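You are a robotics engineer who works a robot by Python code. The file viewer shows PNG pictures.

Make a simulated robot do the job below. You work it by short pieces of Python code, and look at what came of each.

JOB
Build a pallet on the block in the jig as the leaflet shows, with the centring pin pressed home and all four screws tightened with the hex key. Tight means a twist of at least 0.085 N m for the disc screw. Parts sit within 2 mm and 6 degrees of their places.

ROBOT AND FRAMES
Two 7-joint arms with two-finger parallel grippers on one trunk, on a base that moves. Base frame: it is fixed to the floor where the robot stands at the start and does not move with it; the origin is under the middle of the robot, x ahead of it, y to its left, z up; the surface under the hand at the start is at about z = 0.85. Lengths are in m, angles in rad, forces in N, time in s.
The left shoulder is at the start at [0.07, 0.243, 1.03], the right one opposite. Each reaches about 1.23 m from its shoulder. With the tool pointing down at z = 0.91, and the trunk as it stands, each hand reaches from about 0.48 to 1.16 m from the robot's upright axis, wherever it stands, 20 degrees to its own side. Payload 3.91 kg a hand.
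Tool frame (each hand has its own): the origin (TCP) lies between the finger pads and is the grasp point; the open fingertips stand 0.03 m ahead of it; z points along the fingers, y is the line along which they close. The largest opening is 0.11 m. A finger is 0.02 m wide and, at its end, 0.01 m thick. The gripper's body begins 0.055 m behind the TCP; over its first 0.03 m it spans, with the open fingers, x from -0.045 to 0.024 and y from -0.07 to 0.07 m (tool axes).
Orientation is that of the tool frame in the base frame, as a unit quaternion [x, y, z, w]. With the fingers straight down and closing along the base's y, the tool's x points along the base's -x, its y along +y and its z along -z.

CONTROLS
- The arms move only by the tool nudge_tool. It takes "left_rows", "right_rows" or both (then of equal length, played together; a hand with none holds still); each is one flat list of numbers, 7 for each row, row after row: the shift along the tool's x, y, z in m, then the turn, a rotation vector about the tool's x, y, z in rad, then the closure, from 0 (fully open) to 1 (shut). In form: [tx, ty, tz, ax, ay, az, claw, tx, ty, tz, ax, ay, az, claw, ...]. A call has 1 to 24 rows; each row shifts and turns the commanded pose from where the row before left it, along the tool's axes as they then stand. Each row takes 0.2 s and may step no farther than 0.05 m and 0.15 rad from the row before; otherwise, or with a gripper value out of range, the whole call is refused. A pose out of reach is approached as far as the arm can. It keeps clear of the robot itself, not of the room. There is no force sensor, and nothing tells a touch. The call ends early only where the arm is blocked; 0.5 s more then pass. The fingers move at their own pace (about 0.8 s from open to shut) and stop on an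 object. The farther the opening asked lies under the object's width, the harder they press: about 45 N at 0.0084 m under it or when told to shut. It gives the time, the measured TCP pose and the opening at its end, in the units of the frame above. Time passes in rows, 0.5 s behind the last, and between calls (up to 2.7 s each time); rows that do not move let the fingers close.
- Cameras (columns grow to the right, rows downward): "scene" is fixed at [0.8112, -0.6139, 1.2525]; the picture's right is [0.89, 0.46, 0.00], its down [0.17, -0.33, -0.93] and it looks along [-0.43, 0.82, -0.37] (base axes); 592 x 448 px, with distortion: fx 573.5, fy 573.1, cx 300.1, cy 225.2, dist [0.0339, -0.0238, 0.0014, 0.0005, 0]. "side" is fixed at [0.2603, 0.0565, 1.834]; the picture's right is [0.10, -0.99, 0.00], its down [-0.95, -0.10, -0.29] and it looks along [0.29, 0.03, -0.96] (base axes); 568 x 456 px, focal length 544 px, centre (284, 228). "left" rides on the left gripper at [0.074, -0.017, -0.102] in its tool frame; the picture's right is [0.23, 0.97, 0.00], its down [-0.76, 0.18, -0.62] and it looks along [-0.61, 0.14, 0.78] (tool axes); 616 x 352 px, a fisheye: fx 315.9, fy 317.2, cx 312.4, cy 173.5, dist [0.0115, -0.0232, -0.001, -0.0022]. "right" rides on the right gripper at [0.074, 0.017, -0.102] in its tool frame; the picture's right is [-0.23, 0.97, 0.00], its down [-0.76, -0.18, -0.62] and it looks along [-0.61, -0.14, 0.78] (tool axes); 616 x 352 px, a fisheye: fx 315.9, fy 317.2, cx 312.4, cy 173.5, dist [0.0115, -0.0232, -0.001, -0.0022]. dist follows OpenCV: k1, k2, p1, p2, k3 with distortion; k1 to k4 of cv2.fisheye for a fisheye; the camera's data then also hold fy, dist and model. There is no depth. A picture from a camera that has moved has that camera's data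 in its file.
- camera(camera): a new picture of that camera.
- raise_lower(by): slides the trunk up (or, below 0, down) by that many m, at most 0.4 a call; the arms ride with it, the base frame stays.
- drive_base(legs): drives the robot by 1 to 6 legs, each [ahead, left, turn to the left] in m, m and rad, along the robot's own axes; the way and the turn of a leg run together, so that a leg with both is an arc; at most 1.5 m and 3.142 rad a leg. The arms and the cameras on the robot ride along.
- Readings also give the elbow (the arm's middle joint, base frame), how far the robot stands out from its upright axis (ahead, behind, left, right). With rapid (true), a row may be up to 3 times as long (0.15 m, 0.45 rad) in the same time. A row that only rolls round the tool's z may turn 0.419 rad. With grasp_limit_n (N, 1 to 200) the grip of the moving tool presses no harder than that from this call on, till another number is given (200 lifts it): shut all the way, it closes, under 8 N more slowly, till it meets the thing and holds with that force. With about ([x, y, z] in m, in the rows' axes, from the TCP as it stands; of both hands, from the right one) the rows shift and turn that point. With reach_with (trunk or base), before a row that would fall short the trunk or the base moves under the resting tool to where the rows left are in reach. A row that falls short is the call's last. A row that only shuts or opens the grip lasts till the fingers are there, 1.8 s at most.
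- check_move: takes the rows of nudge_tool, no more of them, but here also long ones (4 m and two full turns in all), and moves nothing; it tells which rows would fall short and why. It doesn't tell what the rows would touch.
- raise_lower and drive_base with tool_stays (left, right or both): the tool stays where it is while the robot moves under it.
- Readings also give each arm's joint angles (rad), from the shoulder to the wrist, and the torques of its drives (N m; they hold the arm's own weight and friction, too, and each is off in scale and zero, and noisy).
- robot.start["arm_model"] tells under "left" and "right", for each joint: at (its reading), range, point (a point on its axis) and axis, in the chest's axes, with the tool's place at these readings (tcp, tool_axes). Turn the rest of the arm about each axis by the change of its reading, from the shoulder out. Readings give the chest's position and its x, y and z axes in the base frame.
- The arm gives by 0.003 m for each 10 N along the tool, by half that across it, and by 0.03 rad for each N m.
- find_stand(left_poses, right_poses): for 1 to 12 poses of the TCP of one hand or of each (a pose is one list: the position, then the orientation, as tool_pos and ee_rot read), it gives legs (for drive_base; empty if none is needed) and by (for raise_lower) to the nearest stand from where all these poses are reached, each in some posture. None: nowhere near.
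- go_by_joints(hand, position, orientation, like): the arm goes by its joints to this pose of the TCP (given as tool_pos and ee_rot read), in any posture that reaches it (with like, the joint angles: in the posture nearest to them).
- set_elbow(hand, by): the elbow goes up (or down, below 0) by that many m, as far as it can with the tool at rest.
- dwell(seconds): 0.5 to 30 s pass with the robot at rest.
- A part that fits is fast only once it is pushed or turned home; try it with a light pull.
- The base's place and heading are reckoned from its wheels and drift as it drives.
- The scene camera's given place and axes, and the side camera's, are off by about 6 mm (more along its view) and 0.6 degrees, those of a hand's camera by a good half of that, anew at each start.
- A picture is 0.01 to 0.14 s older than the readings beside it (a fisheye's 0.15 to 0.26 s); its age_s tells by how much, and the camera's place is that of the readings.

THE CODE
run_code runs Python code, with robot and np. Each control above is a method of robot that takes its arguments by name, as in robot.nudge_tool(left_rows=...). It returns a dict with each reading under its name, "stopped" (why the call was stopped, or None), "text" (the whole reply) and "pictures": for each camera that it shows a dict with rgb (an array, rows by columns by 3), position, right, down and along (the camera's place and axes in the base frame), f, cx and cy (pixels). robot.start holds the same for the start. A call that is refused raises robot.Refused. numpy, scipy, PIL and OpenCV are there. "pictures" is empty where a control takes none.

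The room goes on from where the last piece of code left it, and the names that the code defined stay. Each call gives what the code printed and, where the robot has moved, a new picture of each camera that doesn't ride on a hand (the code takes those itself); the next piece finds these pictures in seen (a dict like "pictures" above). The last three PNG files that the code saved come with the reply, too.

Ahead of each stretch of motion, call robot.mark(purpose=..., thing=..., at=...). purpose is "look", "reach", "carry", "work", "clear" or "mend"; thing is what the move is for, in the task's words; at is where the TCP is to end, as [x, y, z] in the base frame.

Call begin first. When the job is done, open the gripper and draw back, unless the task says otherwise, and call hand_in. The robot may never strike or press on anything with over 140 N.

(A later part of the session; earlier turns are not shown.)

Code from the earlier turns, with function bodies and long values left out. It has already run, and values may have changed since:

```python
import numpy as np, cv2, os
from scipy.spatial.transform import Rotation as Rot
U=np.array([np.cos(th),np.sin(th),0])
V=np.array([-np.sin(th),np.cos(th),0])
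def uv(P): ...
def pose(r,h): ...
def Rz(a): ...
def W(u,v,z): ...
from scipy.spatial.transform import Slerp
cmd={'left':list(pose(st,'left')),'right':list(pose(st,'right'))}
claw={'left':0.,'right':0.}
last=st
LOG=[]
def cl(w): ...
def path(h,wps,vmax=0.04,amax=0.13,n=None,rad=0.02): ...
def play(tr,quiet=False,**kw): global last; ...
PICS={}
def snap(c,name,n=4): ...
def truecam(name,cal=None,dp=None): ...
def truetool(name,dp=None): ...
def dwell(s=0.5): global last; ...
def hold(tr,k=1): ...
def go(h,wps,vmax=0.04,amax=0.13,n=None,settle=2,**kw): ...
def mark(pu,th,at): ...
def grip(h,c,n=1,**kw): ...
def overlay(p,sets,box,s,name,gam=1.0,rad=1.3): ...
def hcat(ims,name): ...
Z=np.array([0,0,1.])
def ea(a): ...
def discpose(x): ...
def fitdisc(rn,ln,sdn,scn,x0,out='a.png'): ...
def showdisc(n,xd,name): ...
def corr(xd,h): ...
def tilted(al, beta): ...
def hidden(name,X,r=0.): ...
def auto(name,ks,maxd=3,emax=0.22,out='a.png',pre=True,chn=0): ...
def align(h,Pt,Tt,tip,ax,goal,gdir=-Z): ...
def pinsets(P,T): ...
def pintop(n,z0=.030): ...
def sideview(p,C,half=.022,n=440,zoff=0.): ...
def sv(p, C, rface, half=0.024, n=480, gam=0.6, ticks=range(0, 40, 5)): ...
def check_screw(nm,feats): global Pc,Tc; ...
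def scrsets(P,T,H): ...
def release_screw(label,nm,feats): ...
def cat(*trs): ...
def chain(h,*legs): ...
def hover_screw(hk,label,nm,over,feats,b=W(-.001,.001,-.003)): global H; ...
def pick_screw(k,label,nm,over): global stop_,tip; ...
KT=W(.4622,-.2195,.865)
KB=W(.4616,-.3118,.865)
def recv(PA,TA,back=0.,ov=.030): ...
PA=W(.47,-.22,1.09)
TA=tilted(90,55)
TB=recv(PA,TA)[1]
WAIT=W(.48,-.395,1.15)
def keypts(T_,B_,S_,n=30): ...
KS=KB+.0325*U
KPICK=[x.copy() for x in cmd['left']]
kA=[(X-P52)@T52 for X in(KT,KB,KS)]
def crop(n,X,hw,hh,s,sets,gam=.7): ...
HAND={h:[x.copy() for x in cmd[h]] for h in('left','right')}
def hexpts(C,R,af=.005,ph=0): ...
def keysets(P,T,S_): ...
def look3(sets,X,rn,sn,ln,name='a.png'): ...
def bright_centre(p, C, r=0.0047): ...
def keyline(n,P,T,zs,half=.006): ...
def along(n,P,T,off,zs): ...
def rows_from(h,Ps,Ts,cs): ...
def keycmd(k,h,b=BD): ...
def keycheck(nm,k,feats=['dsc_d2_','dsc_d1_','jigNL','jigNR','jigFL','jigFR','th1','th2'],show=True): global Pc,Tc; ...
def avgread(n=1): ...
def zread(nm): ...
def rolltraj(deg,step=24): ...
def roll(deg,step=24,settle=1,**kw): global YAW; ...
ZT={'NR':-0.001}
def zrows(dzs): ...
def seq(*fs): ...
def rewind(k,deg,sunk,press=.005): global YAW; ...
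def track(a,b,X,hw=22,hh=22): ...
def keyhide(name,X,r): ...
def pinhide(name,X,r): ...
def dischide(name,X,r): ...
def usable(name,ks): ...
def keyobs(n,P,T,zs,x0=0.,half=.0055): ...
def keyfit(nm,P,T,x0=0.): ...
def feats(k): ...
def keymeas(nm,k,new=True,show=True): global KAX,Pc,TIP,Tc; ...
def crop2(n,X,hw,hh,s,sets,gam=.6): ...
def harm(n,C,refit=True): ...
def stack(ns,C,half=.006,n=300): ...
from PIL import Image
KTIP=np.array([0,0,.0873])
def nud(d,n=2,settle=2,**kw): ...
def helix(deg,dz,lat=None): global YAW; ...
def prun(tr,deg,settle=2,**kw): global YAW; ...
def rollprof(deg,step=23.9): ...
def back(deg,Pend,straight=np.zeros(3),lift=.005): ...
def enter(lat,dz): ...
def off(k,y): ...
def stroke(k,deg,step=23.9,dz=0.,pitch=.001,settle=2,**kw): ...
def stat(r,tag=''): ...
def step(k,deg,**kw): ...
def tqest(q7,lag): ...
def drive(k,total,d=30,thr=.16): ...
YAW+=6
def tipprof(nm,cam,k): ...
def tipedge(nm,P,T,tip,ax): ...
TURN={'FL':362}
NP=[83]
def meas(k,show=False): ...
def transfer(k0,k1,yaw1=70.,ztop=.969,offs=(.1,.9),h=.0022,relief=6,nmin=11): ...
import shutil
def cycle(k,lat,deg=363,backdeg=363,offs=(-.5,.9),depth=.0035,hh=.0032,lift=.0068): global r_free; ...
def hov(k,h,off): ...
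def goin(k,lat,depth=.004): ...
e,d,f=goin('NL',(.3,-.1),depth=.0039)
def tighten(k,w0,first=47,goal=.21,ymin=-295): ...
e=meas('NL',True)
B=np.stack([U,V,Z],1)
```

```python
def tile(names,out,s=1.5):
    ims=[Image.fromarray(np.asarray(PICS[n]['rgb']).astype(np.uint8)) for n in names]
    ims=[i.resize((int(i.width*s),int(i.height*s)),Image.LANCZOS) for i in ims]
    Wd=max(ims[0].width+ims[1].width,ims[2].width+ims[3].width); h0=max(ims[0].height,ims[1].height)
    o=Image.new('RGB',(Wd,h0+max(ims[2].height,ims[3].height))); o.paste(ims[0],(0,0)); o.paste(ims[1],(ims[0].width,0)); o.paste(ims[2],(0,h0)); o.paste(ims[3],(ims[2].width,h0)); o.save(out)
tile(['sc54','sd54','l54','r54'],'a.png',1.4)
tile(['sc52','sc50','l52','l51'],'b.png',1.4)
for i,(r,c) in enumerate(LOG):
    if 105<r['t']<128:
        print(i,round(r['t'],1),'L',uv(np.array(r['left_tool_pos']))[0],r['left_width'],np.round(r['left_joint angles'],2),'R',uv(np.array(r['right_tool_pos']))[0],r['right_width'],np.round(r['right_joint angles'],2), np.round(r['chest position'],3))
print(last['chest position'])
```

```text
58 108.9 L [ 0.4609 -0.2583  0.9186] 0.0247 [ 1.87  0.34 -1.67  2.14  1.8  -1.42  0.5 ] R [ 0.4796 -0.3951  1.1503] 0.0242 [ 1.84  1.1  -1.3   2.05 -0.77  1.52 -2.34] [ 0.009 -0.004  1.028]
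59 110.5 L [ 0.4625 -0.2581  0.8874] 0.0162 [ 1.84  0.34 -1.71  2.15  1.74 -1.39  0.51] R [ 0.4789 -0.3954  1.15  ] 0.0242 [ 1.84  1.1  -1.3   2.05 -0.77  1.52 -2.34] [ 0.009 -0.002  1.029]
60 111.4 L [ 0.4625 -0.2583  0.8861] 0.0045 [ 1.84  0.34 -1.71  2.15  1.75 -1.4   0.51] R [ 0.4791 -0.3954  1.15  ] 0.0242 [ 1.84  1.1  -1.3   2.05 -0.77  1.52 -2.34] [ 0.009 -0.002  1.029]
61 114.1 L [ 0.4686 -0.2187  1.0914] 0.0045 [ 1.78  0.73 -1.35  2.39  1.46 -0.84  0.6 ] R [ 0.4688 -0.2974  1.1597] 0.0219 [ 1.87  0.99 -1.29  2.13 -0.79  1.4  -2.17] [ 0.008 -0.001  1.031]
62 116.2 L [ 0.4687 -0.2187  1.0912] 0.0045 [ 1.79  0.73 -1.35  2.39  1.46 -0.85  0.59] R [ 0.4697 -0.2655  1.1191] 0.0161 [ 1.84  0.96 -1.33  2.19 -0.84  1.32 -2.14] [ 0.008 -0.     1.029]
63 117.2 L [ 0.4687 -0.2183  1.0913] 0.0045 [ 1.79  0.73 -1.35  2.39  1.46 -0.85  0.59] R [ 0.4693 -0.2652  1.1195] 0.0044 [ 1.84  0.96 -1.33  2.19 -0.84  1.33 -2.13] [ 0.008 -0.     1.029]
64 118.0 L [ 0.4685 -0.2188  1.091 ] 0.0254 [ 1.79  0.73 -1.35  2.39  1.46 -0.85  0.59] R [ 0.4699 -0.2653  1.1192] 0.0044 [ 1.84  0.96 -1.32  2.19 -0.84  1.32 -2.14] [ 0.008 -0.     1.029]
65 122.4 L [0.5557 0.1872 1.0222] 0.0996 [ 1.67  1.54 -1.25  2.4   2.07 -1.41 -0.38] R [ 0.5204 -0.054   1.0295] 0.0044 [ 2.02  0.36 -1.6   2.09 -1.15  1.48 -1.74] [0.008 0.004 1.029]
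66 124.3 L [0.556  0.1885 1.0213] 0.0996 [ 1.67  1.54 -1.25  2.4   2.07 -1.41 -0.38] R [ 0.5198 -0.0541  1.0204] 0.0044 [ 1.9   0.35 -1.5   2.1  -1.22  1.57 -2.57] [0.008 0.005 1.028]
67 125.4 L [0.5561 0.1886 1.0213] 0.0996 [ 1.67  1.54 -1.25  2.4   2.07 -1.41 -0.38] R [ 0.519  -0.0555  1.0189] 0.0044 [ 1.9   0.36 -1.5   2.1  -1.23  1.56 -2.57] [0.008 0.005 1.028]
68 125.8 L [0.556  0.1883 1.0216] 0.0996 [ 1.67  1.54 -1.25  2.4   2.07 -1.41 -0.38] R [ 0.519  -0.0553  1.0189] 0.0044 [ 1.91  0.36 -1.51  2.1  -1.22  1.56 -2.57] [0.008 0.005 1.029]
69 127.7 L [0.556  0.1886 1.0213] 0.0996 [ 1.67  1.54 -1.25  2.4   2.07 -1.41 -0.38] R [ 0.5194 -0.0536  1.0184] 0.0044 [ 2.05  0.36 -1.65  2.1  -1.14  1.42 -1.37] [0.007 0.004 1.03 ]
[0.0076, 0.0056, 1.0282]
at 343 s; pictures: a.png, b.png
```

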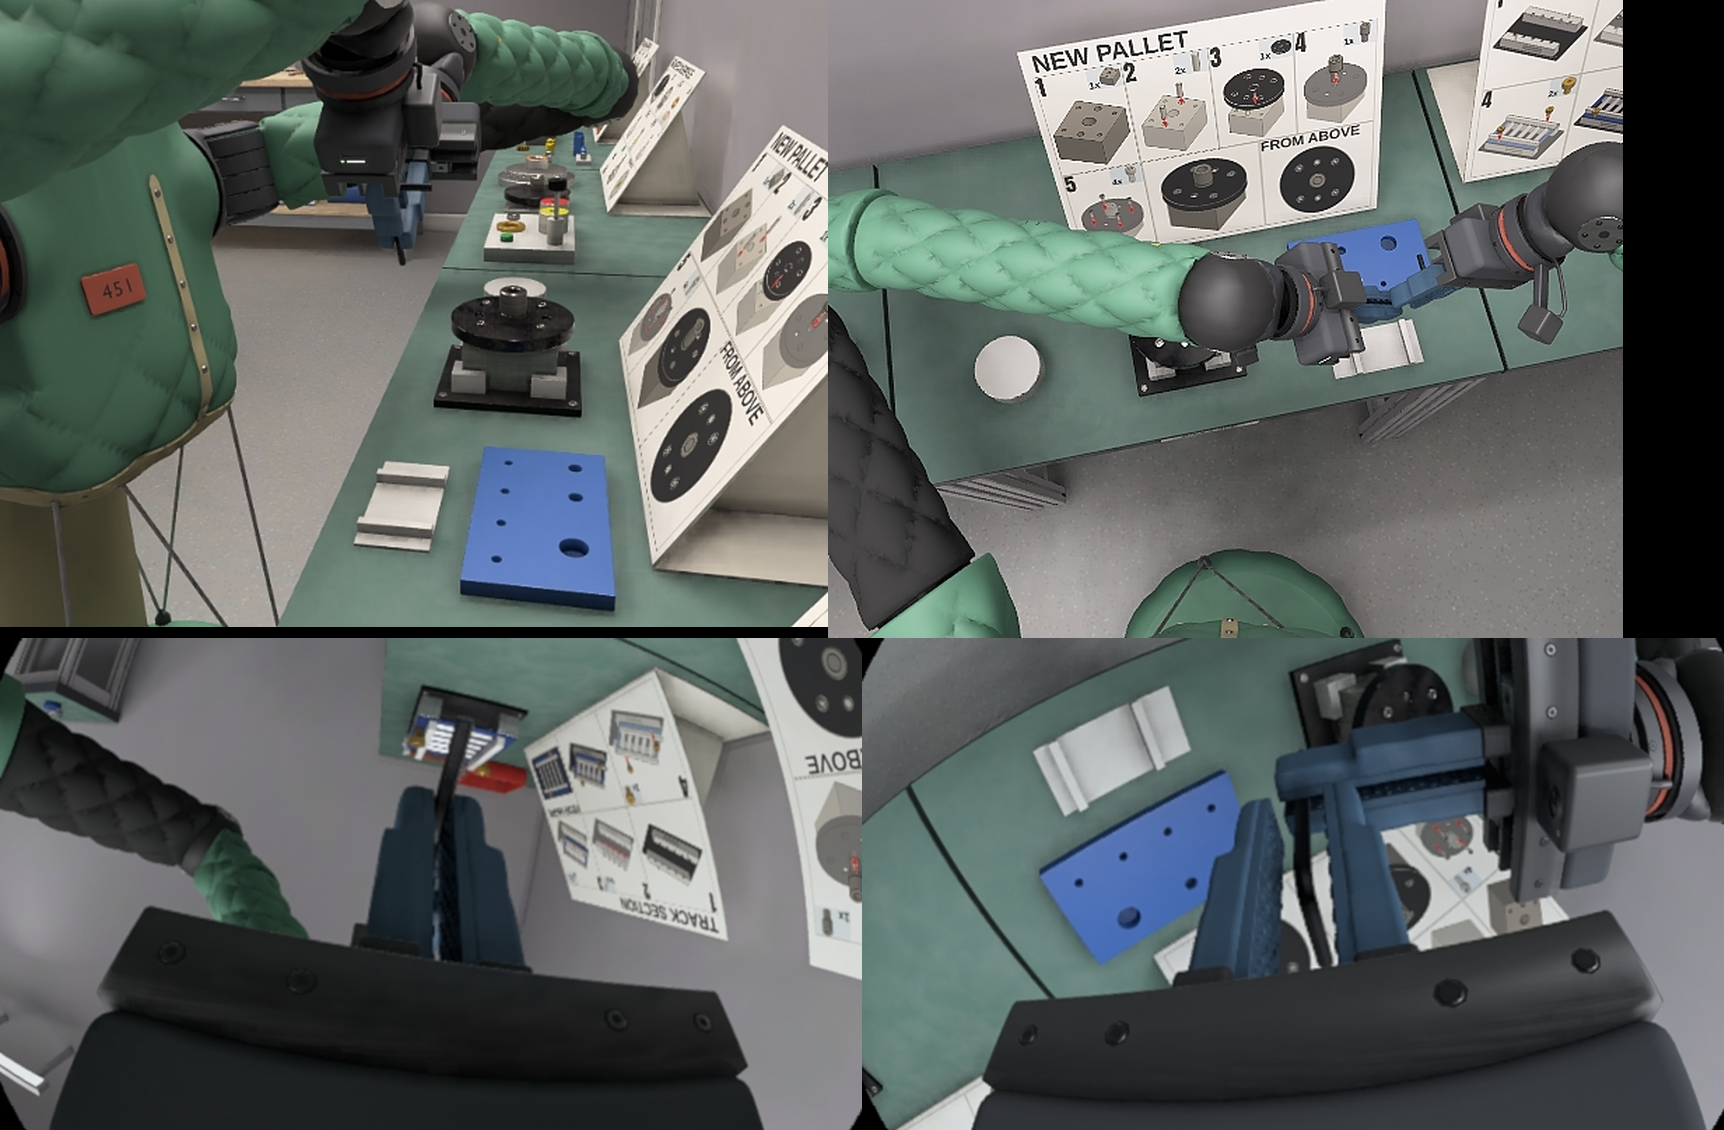

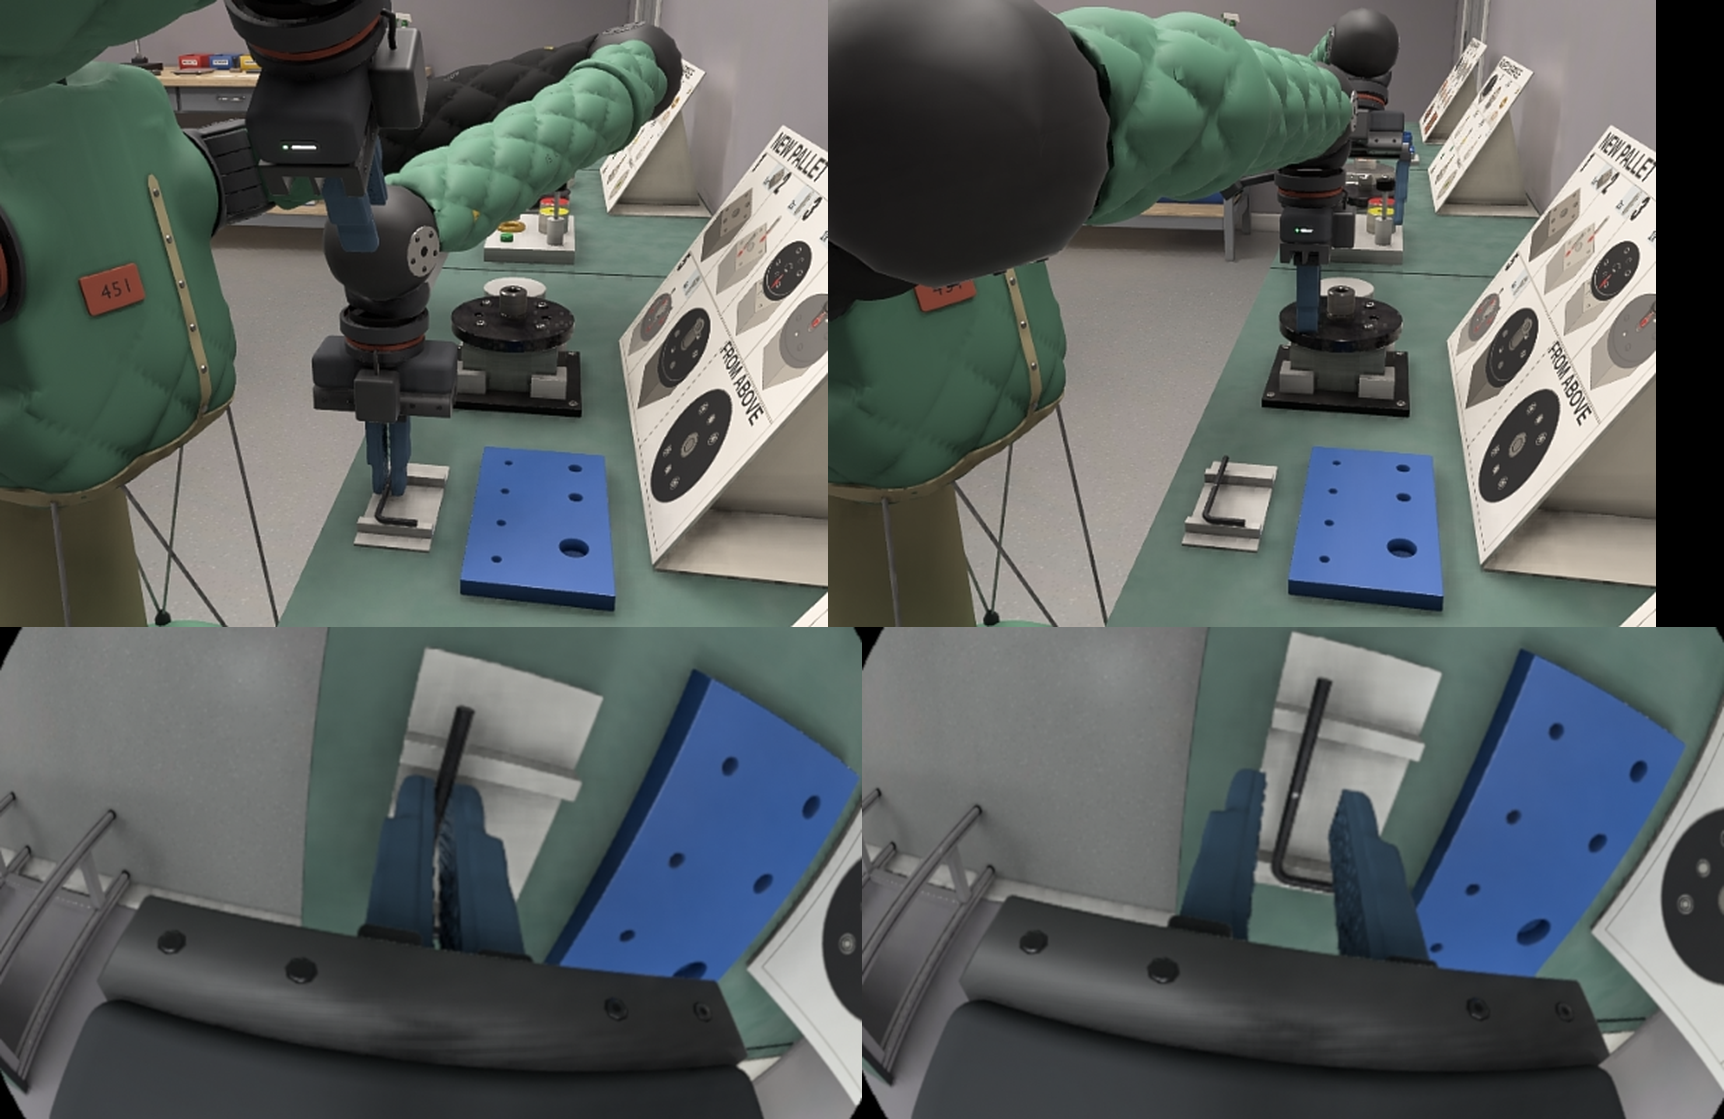

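```python
P,T=cmd['right']; Th=HAND['right'][1]
Ph=HAND['right'][0]+W(-.0012,.0005,.0042)+Th[:,2]*.0014
pre=(np.array([P,P+.001*Z,P+.007*Z]),np.array([T@Rz(-7)]*3),np.ones(3))
sv_=[x.copy() for x in cmd['right']]; cmd['right']=[pre[0][-1],pre[1][-1]]
sl=Slerp([0,1],Rot.from_matrix([pre[1][-1],Th])); Tf=lambda f:sl(f).as_matrix()
trR=cat(pre,path('right',[(W(.517,.000,1.055),Tf(.16)),(W(.49,-.13,1.095),Tf(.6)),(Ph,Th)],.04,.138))
cmd['right']=sv_
PPRE=PA-.04*TA[:,2]
trL=path('left',[(W(.52,.02,1.085),Slerp([0,1],Rot.from_matrix([cmd['left'][1],TA]))(.55).as_matrix(),cl(.05)),(PPRE,TA,cl(.025))],.03,.13)
def pad(tr,h,before,N):
    P0,T0=cmd[h]; c0=claw[h]
    t=cat((np.array([P0]*before).reshape(-1,3),np.array([T0]*before).reshape(-1,3,3),np.full(before,c0)),tr)
    return hold({h:t},N-len(t[0]))[h]
nR,nL=len(trR[0]),len(trL[0]); N=max(nR+2,24); print(nR,nL,N)
tR=pad(trR,'right',0,N); tL=pad(trL,'left',N-nL,N)
def blob(h,P,T):
    s=-1 if h=='left' else 1
    pts=[(x,y,z) for x in(-.045,.024) for y in(-.07,0,.07) for z in(-.055,-.09,-.14)]+[(x,s*.017+y,z) for x in(.06,.11) for y in(-.02,.02) for z in(-.085,-.13)]+[(0,0,z) for z in(-.03,0,.03)]+[(0,y,.03) for y in(-.02,.02)]+[(x,y,-.25) for x in(-.06,.06) for y in(-.06,.06)]
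    return P+np.array(pts)@T.T
for i in range(N):
    a=blob('right',tR[0][i],tR[1][i]); b=blob('left',tL[0][i],tL[1][i]); tip=tR[0][i]+tR[1][i]@KTIP
    print(i,'R',uv(tR[0][i])[0],'tip',uv(tip)[0],'L',uv(tL[0][i])[0],'gap %.3f'%np.linalg.norm(a[:,None]-b[None],axis=2).min(),'tip-left %.3f'%np.linalg.norm(b-tip,axis=1).min(),'Lmin z %.3f'%b[:,2].min())
print(robot.check_move(right_rows=rows_from('right',*[x[:24] for x in tR]),left_rows=rows_from('left',*[x[:24] for x in tL]))['text'][:400])
```

```text
21 15 24
0 R [0.5205 0.01   1.0137] tip [0.5205 0.01   0.9264] L [0.557 0.19  1.02 ] gap 0.072 tip-left 0.181 Lmin z 0.993
1 R [0.5205 0.01   1.0147] tip [0.5205 0.01   0.9274] L [0.557 0.19  1.02 ] gap 0.072 tip-left 0.180 Lmin z 0.993
2 R [0.5205 0.01   1.0207] tip [0.5205 0.01   0.9334] L [0.557 0.19  1.02 ] gap 0.073 tip-left 0.178 Lmin z 0.993
3 R [0.5203 0.0097 1.0267] tip [0.5216 0.0105 0.9394] L [0.557 0.19  1.02 ] gap 0.072 tip-left 0.176 Lmin z 0.993
4 R [0.5194 0.0073 1.0385] tip [0.5233 0.01   0.9513] L [0.557 0.19  1.02 ] gap 0.078 tip-left 0.173 Lmin z 0.993
5 R [0.5178 0.0024 1.051 ] tip [0.5245 0.0077 0.9641] L [0.557 0.19  1.02 ] gap 0.092 tip-left 0.172 Lmin z 0.993
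6 R [ 0.5158 -0.0044  1.0596] tip [0.525  0.0038 0.9732] L [0.557 0.19  1.02 ] gap 0.107 tip-left 0.175 Lmin z 0.993
7 R [ 0.5129 -0.0163  1.0667] tip [ 0.5243 -0.0049  0.9809] L [0.557 0.19  1.02 ] gap 0.120 tip-left 0.183 Lmin z 0.993
8 R [ 0.5093 -0.0327  1.0728] tip [ 0.5224 -0.0179  0.9878] L [0.557 0.19  1.02 ] gap 0.142 tip-left 0.196 Lmin z 0.993
9 R [ 0.5052 -0.0523  1.0782] tip [ 0.5195 -0.0339  0.9941] L [0.5548 0.1793 1.0254] gap 0.155 tip-left 0.200 Lmin z 0.999
10 R [ 0.5009 -0.0738  1.0831] tip [ 0.5159 -0.0517  1.    ] L [0.5503 0.1578 1.0358] gap 0.158 tip-left 0.196 Lmin z 1.010
11 R [ 0.4966 -0.0959  1.0877] tip [ 0.5118 -0.07    1.0057] L [0.5446 0.1307 1.0482] gap 0.158 tip-left 0.186 Lmin z 1.023
12 R [ 0.4924 -0.1173  1.0921] tip [ 0.5074 -0.0877  1.0113] L [0.5387 0.1035 1.0596] gap 0.160 tip-left 0.176 Lmin z 1.035
13 R [ 0.4887 -0.1369  1.0966] tip [ 0.5028 -0.1037  1.0171] L [0.5326 0.076  1.0697] gap 0.164 tip-left 0.165 Lmin z 1.046
14 R [ 0.4852 -0.1563  1.101 ] tip [ 0.4981 -0.1197  1.0228] L [0.5264 0.0482 1.0782] gap 0.162 tip-left 0.153 Lmin z 1.055
15 R [ 0.4818 -0.1761  1.1053] tip [ 0.4929 -0.1363  1.0284] L [0.5201 0.0203 1.0849] gap 0.150 tip-left 0.141 Lmin z 1.063
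16 R [ 0.4785 -0.1963  1.1093] tip [ 0.4874 -0.1535  1.0337] L [ 0.5135 -0.0079  1.0906] gap 0.140 tip-left 0.130 Lmin z 1.069
17 R [ 0.4752 -0.2168  1.1131] tip [ 0.4816 -0.1714  1.0388] L [ 0.5069 -0.0362  1.0961] gap 0.130 tip-left 0.120 Lmin z 1.075
18 R [ 0.472  -0.2377  1.1166] tip [ 0.4755 -0.19    1.0436] L [ 0.5001 -0.0648  1.1011] gap 0.120 tip-left 0.110 Lmin z 1.077
19 R [ 0.4695 -0.2546  1.1193] tip [ 0.4704 -0.2054  1.0472] L [ 0.4932 -0.0936  1.1054] gap 0.107 tip-left 0.097 Lmin z 1.077
20 R [ 0.4683 -0.2631  1.1206] tip [ 0.4679 -0.2132  1.0489] L [ 0.4861 -0.1226  1.109 ] gap 0.085 tip-left 0.079 Lmin z 1.077
21 R [ 0.4683 -0.2631  1.1206] tip [ 0.4679 -0.2132  1.0489] L [ 0.4789 -0.1519  1.1115] gap 0.056 tip-left 0.059 Lmin z 1.075
22 R [ 0.4683 -0.2631  1.1206] tip [ 0.4679 -0.2132  1.0489] L [ 0.473  -0.1754  1.1127] gap 0.033 tip-left 0.048 Lmin z 1.073
23 R [ 0.4683 -0.2631  1.1206] tip [ 0.4679 -0.2132  1.0489] L [ 0.47   -0.1872  1.1129] gap 0.021 tip-left 0.047 Lmin z 1.072
every row is in reach
at 343 s; pictures: scene, side
```

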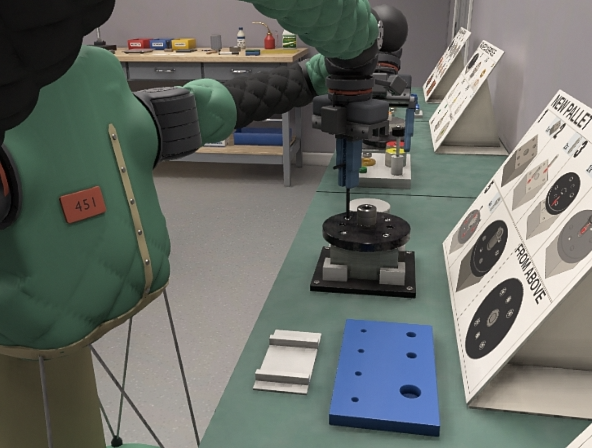

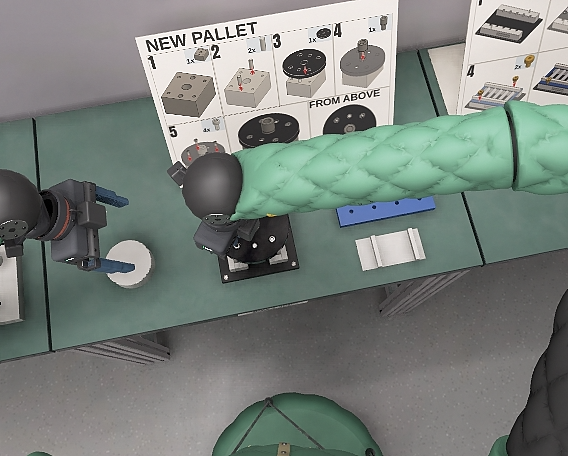

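```python
mark('carry','hex key',Ph)
r=play({'right':tR,'left':tL}); YAW=17.7
dwell(.5)
snap('left','l130',5); snap('right','r130',5); snap('scene','sc130',5); snap('side','sd130',5)
for h in('left','right'):
    P,T=pose(last,h); print(h,uv(P)[0])
PR,TR=truetool('r130'); PLt,TLt=truetool('l130')
kR=[np.array([0,0,.0867]),np.array([0,0,-.0056]),np.array([-.0325,0,-.0056])]
Kw=[PR+TR@x for x in kR]; print('key in left tool',[(TLt.T@(x-PLt)*1e3).round(1) for x in Kw])
sets=[keypts(*Kw)]
ims=[overlay(truecam('l130'),sets,(200,20,420,260),4,None,.6,1.),crop2('sc130',Kw[0]*.5+Kw[1]*.5,55,60,8,sets)]
hcat(ims,'a.png')
hcat([overlay(truecam('r130'),sets,(220,20,480,260),4,None,.6,1.),crop2('sd130',Kw[0]*.5+Kw[1]*.5,55,60,8,sets)],'b.png')
```

```text
right uvz [ 0.4716 -0.2627  1.1165] err mm [ 3.4  0.4 -4.1] rot err deg [0.09 0.04 0.54] w 0.0042 q [ 1.7   0.93 -1.17  2.19 -0.9   1.4  -2.09] tq [32.2, -1.7, 21.45, -4.07, 0.42, -0.33, -0.07]
left uvz [ 0.4695 -0.1893  1.1153] err mm [-0.5 -2.1  2.4] rot err deg [-0.11 -0.01  0.28] w 0.0245 q [ 1.83  0.8  -1.33  2.4   1.56 -0.84  0.54] tq [32.82, -6.01, 16.83, -5.42, -0.74, 0.43, 0.47]
left [ 0.4696 -0.1895  1.1152]
right [ 0.4717 -0.2631  1.1164]
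key in left tool [array([43.5,  1.4, 61.4]), array([-48.8,   2.1,  61.5]), array([-48.6,  34.6,  61.4])]
at 350 s; pictures: scene, side, a.png, b.png
```

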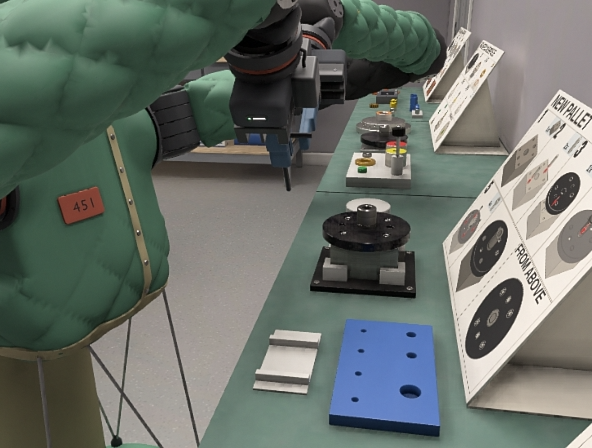

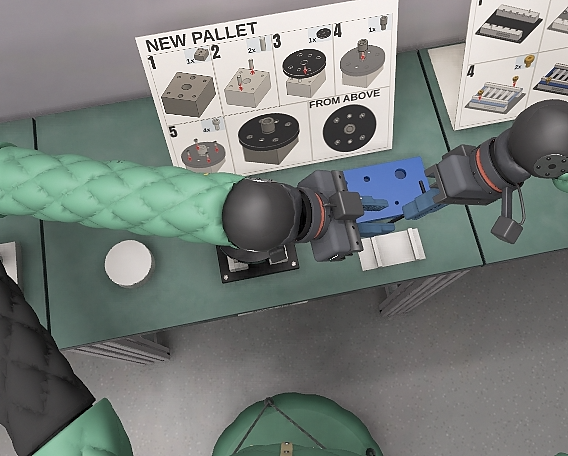

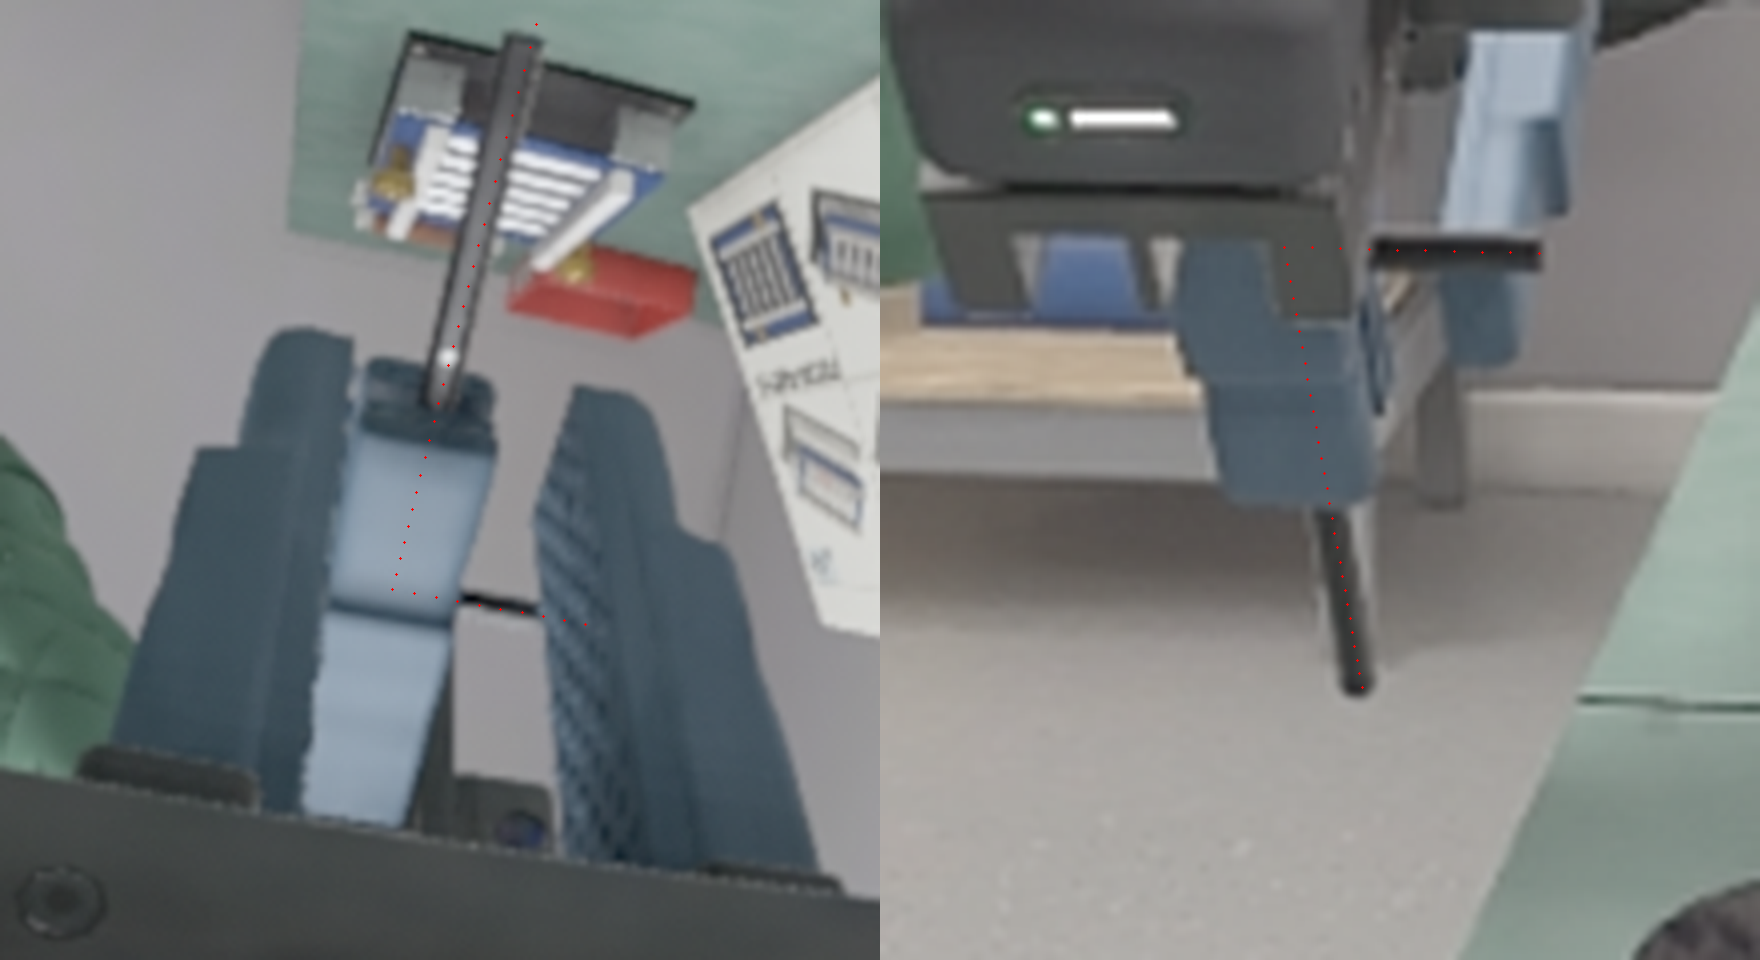

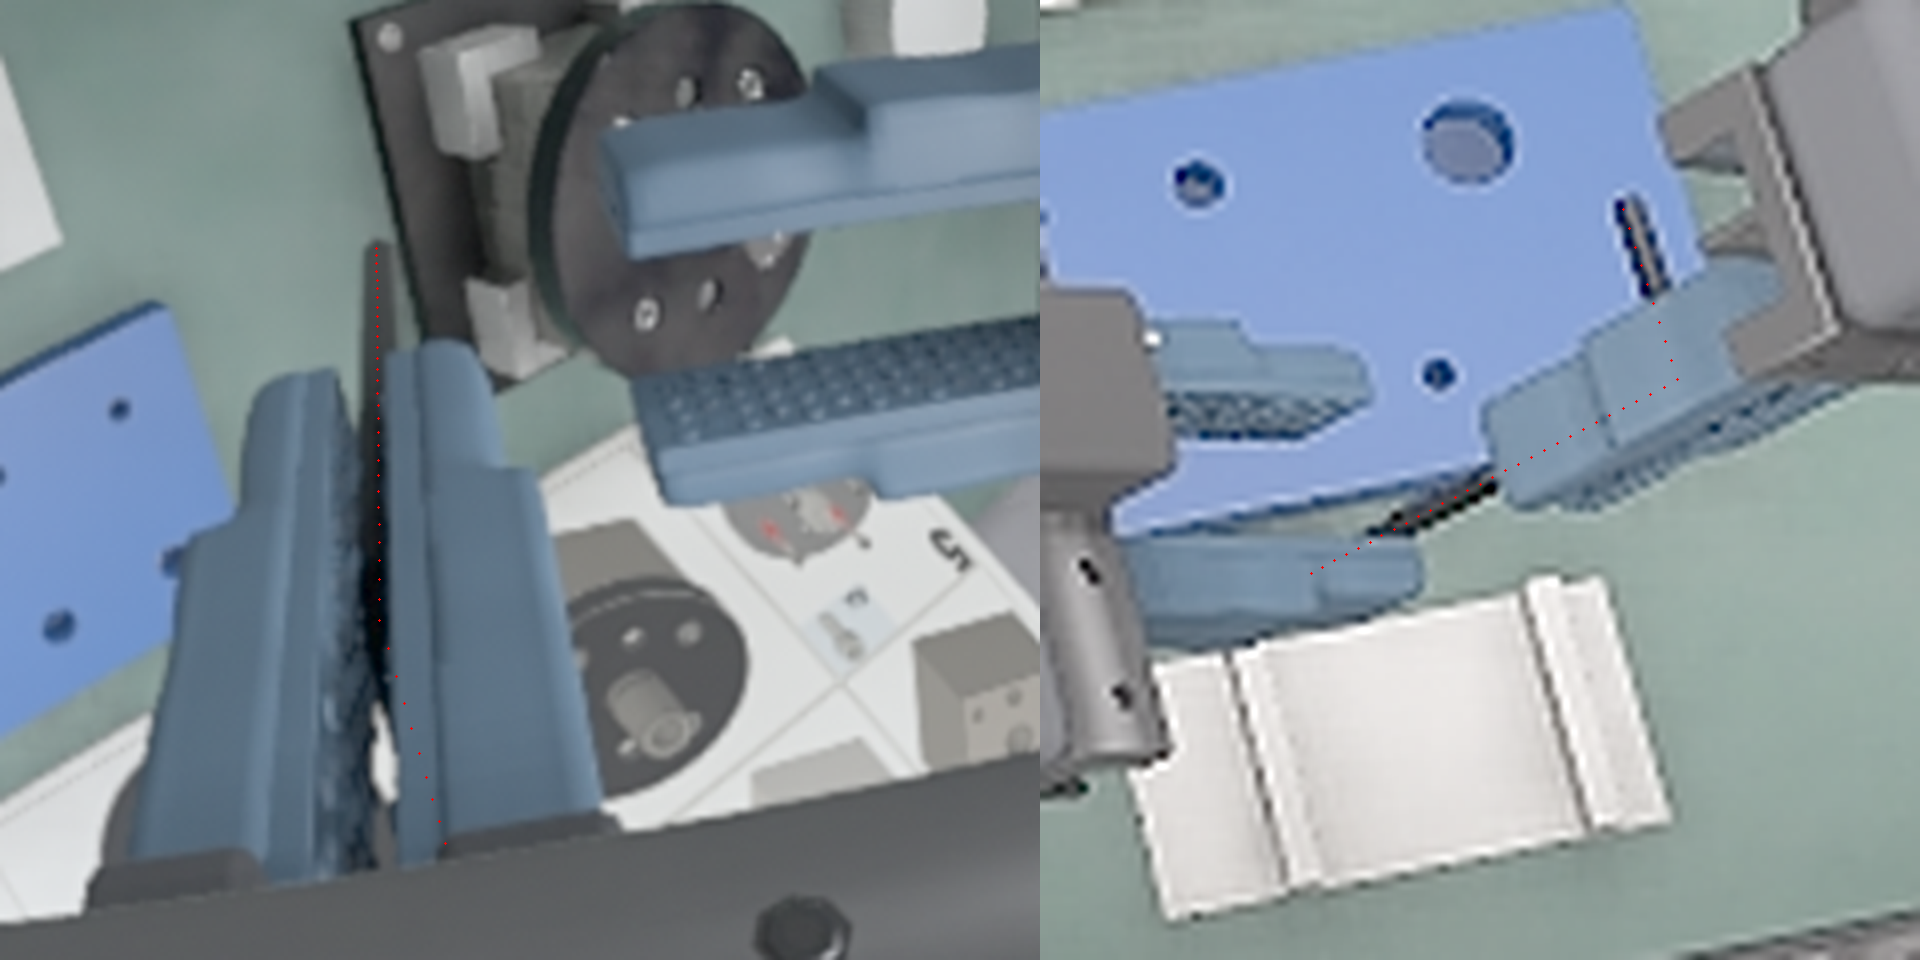

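```python
PG=cmd['left'][0]+TA@np.array([.004,.001,.0394])
mark('reach','hex key',PG)
go('left',[(cmd['left'][0]+TA@np.array([.0035,.001,.018]),None,cl(.02)),(PG,None,cl(.016))],vmax=.012)
snap('left','l131',5); snap('right','r131',5); snap('scene','sc131',5)
PR,TR=truetool('r131'); PLt,TLt=truetool('l131')
Kw=[PR+TR@x for x in kR]; print('key in left tool',[(TLt.T@(x-PLt)*1e3).round(1) for x in Kw])
sets=[keypts(*Kw),keypts(*[PLt+TLt@x for x in kA])]
hcat([overlay(truecam('l131'),sets,(200,20,420,260),4,None,.6,1.),overlay(truecam('r131'),sets,(240,20,440,260),4,None,.6,1.)],'a.png')
```

```text
left uvz [ 0.471  -0.2186  1.0871] err mm [ 0.  -1.3  0. ] rot err deg [-0.01  0.04  0.17] w 0.0156 q [ 1.79  0.74 -1.37  2.39  1.45 -0.83  0.6 ] tq [35.0, -3.27, 17.42, -4.52, -0.7, 0.41, 0.5]
key in left tool [array([37.4, -1. , 23.7]), array([-54.9,  -0.4,  23.6]), array([-54.7,  32.1,  23.4])]
at 352 s; pictures: scene, side, a.png
```

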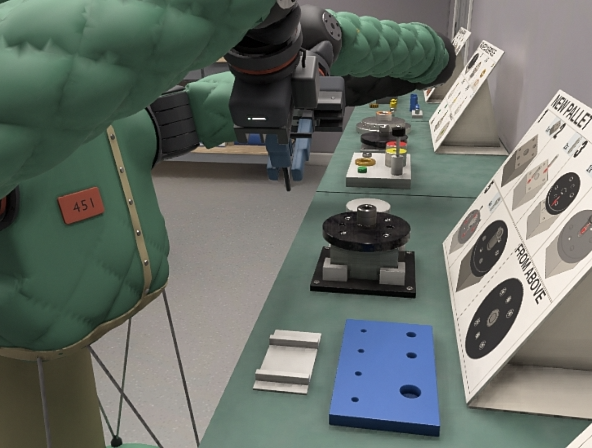

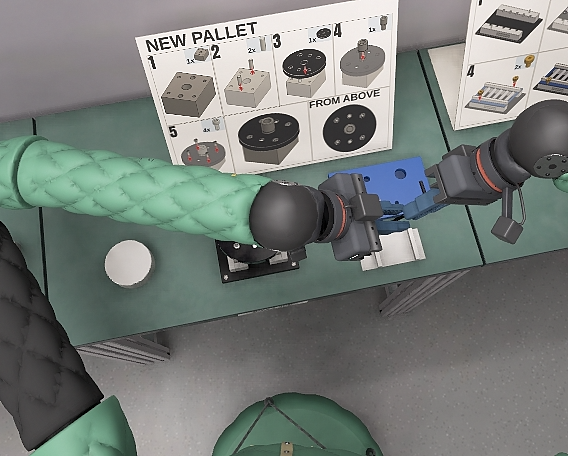

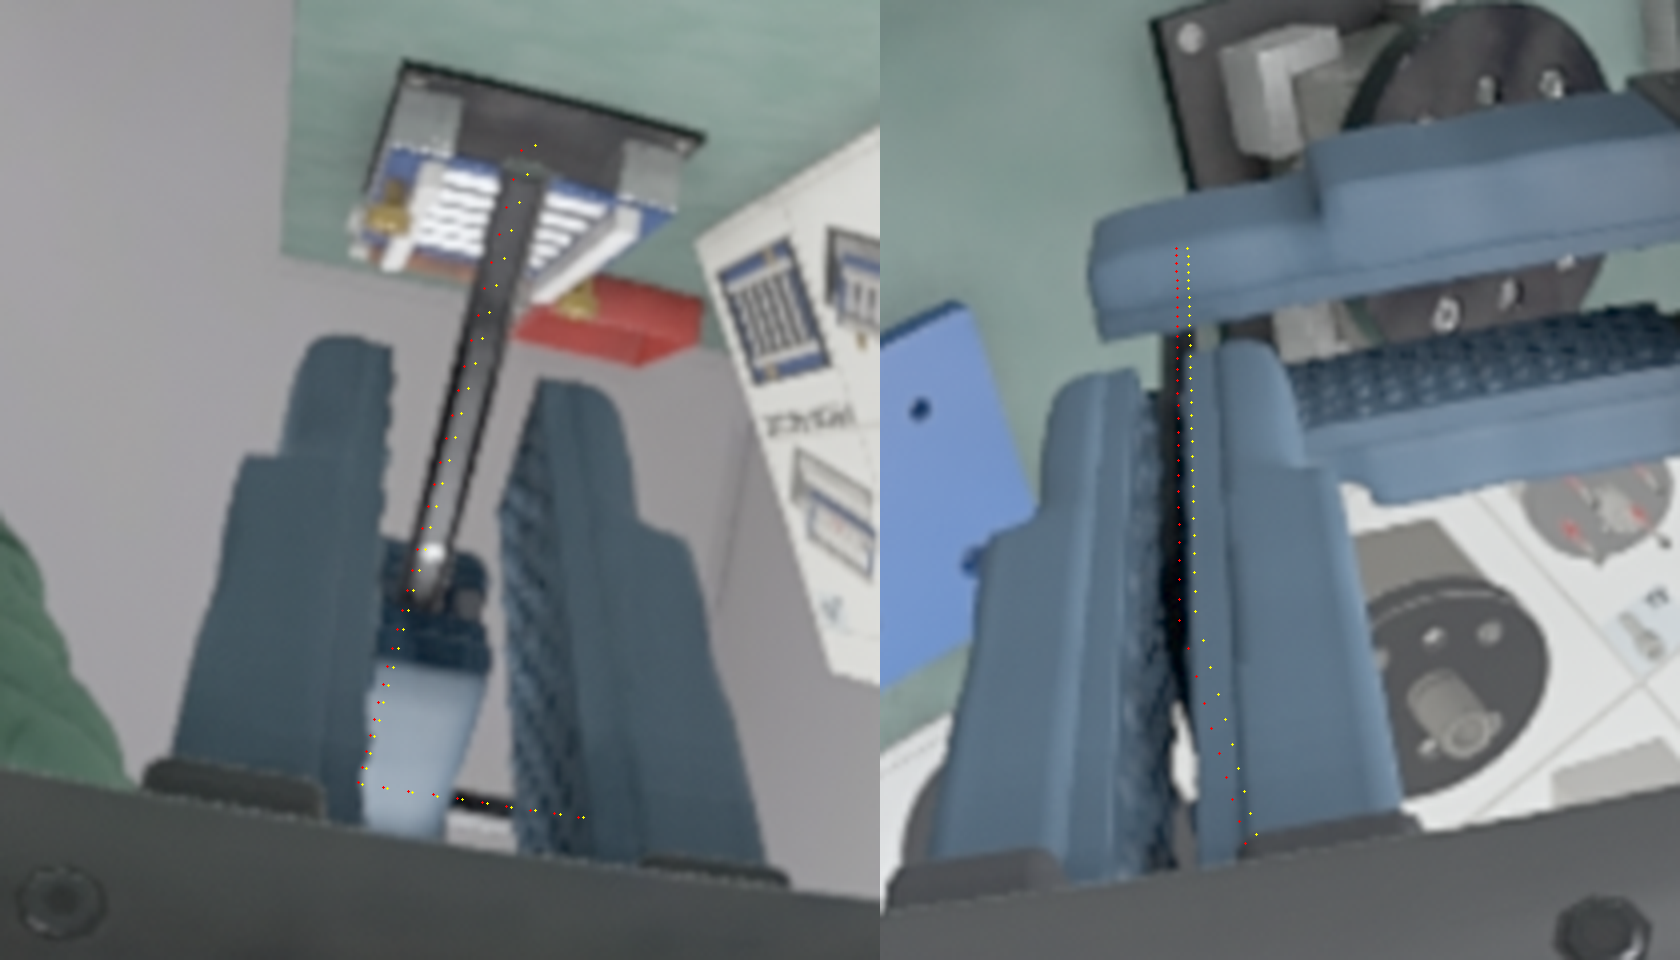

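```python
P,T=cmd['left']; P1=P+TA[:,2]*.0016
r=play({'left':(np.array([P1,P1,P1]),np.array([T]*3),np.array([cl(.012),1.,1.]))},grasp_limit_n=35)
print(r['right_width'])
snap('left','l132',5); snap('right','r132',5)
PR,TR=truetool('r132'); PLt,TLt=truetool('l132')
Kw=[PR+TR@x for x in kR]; print('key in left tool',[(TLt.T@(x-PLt)*1e3).round(1) for x in Kw])
sets=[keypts(*Kw),keypts(*[PLt+TLt@x for x in kA])]
hcat([overlay(truecam('l132'),sets,(200,20,420,260),4,None,.6,1.),overlay(truecam('r132'),sets,(240,20,440,260),4,None,.6,1.)],'a.png')
```

```text
left uvz [ 0.4717 -0.2192  1.0875] err mm [ 0.7 -0.7  1.4] rot err deg [0.01 0.41 0.35] w 0.0044 q [ 1.79  0.74 -1.37  2.39  1.45 -0.83  0.6 ] tq [34.77, -5.52, 17.61, -3.97, -0.75, 0.85, 0.42]
0.0042
key in left tool [array([38.3, -0.4, 22.8]), array([-54. ,  -0.9,  22.3]), array([-54.2,  31.6,  22.1])]
at 353 s; pictures: scene, side, a.png
```

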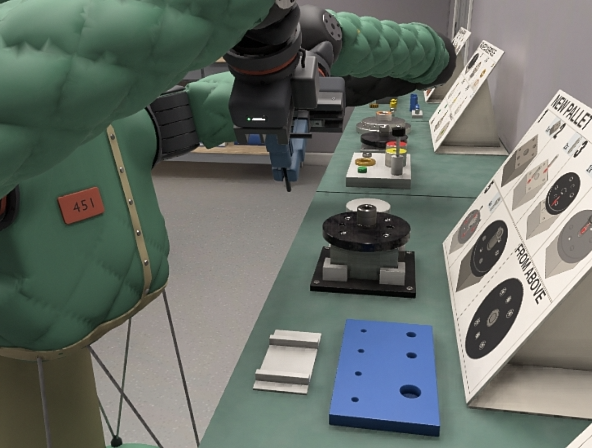

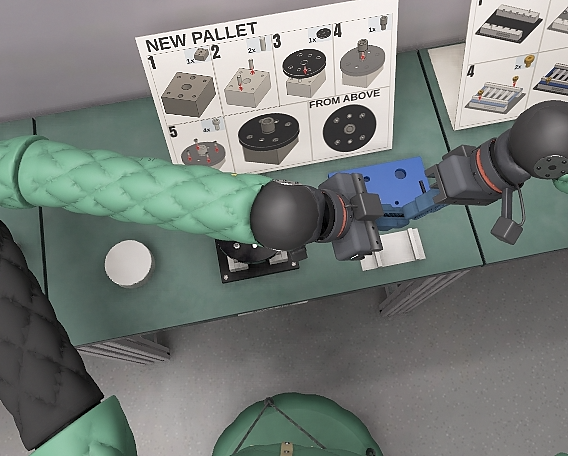

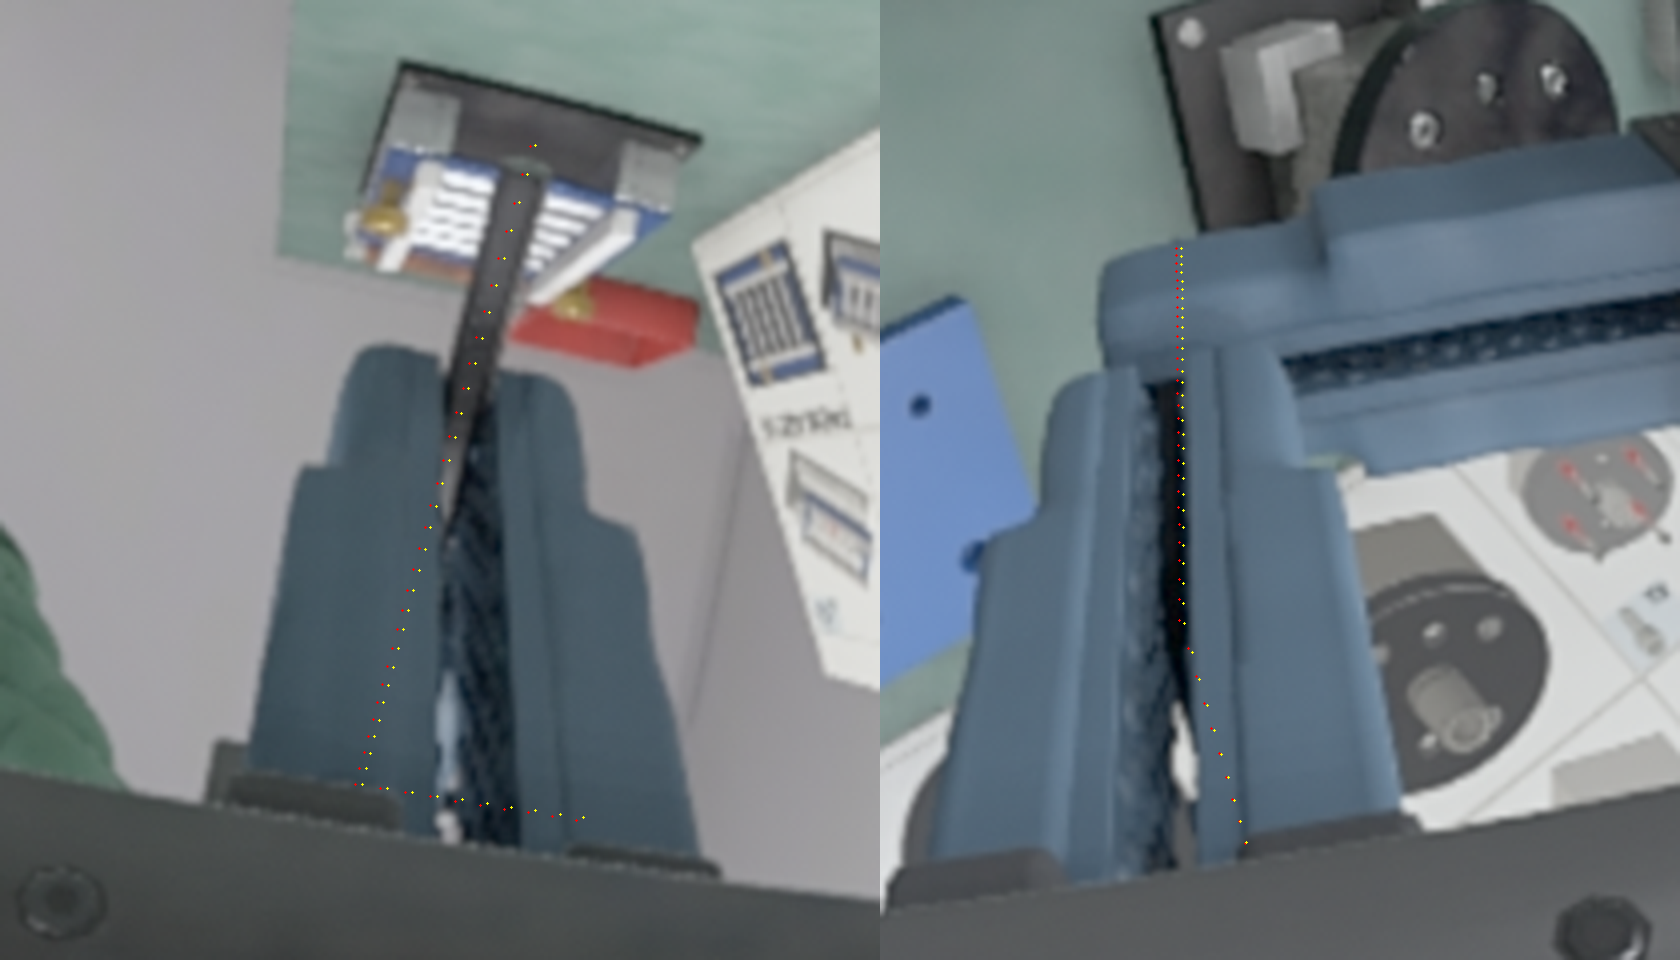

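```python
mark('clear','hex key',WAIT)
r=grip('right',cl(.024)); print(r['left_width'])
Pr,Tr=cmd['right']
trR=path('right',[(Pr-.055*Tr[:,2],None,cl(.03)),(WAIT+W(-.005,-.01,.015),TB,cl(.06))],.025,.13)
PH=KPICK[0]+.014*Z
trL=path('left',[(W(.466,-.237,1.0),Slerp([0,1],Rot.from_matrix([TA,KPICK[1]]))(.62).as_matrix(),None),(KPICK[0]+.045*Z,KPICK[1],None),(PH,KPICK[1],None)],.028,.12)
N=len(trL[0])+5+2; print(len(trR[0]),len(trL[0]),N)
tR=pad(trR,'right',0,N); tL=pad(trL,'left',5,N)
for i in range(N):
    a=blob('right',tR[0][i],tR[1][i]); b=blob('left',tL[0][i],tL[1][i]); K=np.array([tL[0][i]+tL[1][i]@x for x in kA])
    print(i,'gap %.3f'%np.linalg.norm(a[:,None]-b[None],axis=2).min(),'key-right %.3f'%np.linalg.norm(a[:,None]-K[None],axis=2).min(),'key zmin %.3f'%K[:,2].min(),end=' | ')
ck=robot.check_move(right_rows=rows_from('right',*tR),left_rows=rows_from('left',*tL))['text']; print(ck[:300])
if ck.startswith('every') and r['left_width']>.0038:
    mark('carry','hex key',PH)
    r=play({'right':tR,'left':tL})
    snap('left','l133',5); snap('scene','sc133',5); snap('side','sd133',4)
    PLt,TLt=truetool('l133'); Kw=[PLt+TLt@x for x in kA]; print((uv(np.array(Kw))-uv(np.array([KT,KB,KS])))*1e3)
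    sets=[keypts(*Kw),keypts(KT,KB,KS)]
    hcat([overlay(truecam('l133'),sets,(220,0,440,240),4,None,.8,1.),crop2('sc133',(KT+KB)/2,50,55,9,sets,.8)],'a.png')
```

```text
right uvz [ 0.4713 -0.2656  1.1148] err mm [ 3.  -2.4 -5.8] rot err deg [ 0.14 -0.25  0.33] w 0.0242 q [ 1.7   0.93 -1.17  2.19 -0.9   1.4  -2.09] tq [32.72, -1.97, 21.4, -4.21, 0.52, -0.24, -0.22]
0.0044
9 11 18
0 gap 0.035 key-right 0.014 key zmin 1.042 | 1 gap 0.047 key-right 0.010 key zmin 1.042 | 2 gap 0.058 key-right 0.024 key zmin 1.042 | 3 gap 0.074 key-right 0.033 key zmin 1.042 | 4 gap 0.093 key-right 0.043 key zmin 1.042 | 5 gap 0.111 key-right 0.062 key zmin 1.036 | 6 gap 0.128 key-right 0.088 key zmin 1.025 | 7 gap 0.140 key-right 0.114 key zmin 1.011 | 8 gap 0.144 key-right 0.136 key zmin 0.996 | 9 gap 0.140 key-right 0.153 key zmin 0.980 | 10 gap 0.135 key-right 0.171 key zmin 0.964 | 11 gap 0.120 key-right 0.190 key zmin 0.947 | 12 gap 0.104 key-right 0.211 key zmin 0.929 | 13 gap 0.079 key-right 0.238 key zmin 0.910 | 14 gap 0.072 key-right 0.258 key zmin 0.889 | 15 gap 0.072 key-right 0.268 key zmin 0.878 | 16 gap 0.072 key-right 0.268 key zmin 0.878 | 17 gap 0.072 key-right 0.268 key zmin 0.878 | every row is in reach
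right uvz [ 0.4777 -0.4086  1.1606] err mm [ 2.7 -3.6 -4.4] rot err deg [0.34 0.17 0.31] w 0.0604 q [ 1.7   1.08 -1.12  2.02 -0.8   1.6  -2.31] tq [30.59, -2.68, 21.19, -3.63, 0.5, -0.26, -0.08]
left uvz [ 0.4627 -0.2587  0.9016] err mm [ 0.2 -1.4  1.8] rot err deg [0.16 0.02 0.24] w 0.0044 q [ 1.87  0.34 -1.71  2.15  1.78 -1.39  0.51] tq [41.01, 2.09, 19.14, -2.77, -0.51, -0.27, 0.48]
[[ 0.786  -0.7651 14.6597]
 [ 1.0759 -0.7662 14.4317]
 [ 1.0766 -0.622  14.4088]]
at 358 s; pictures: scene, side, a.png
```

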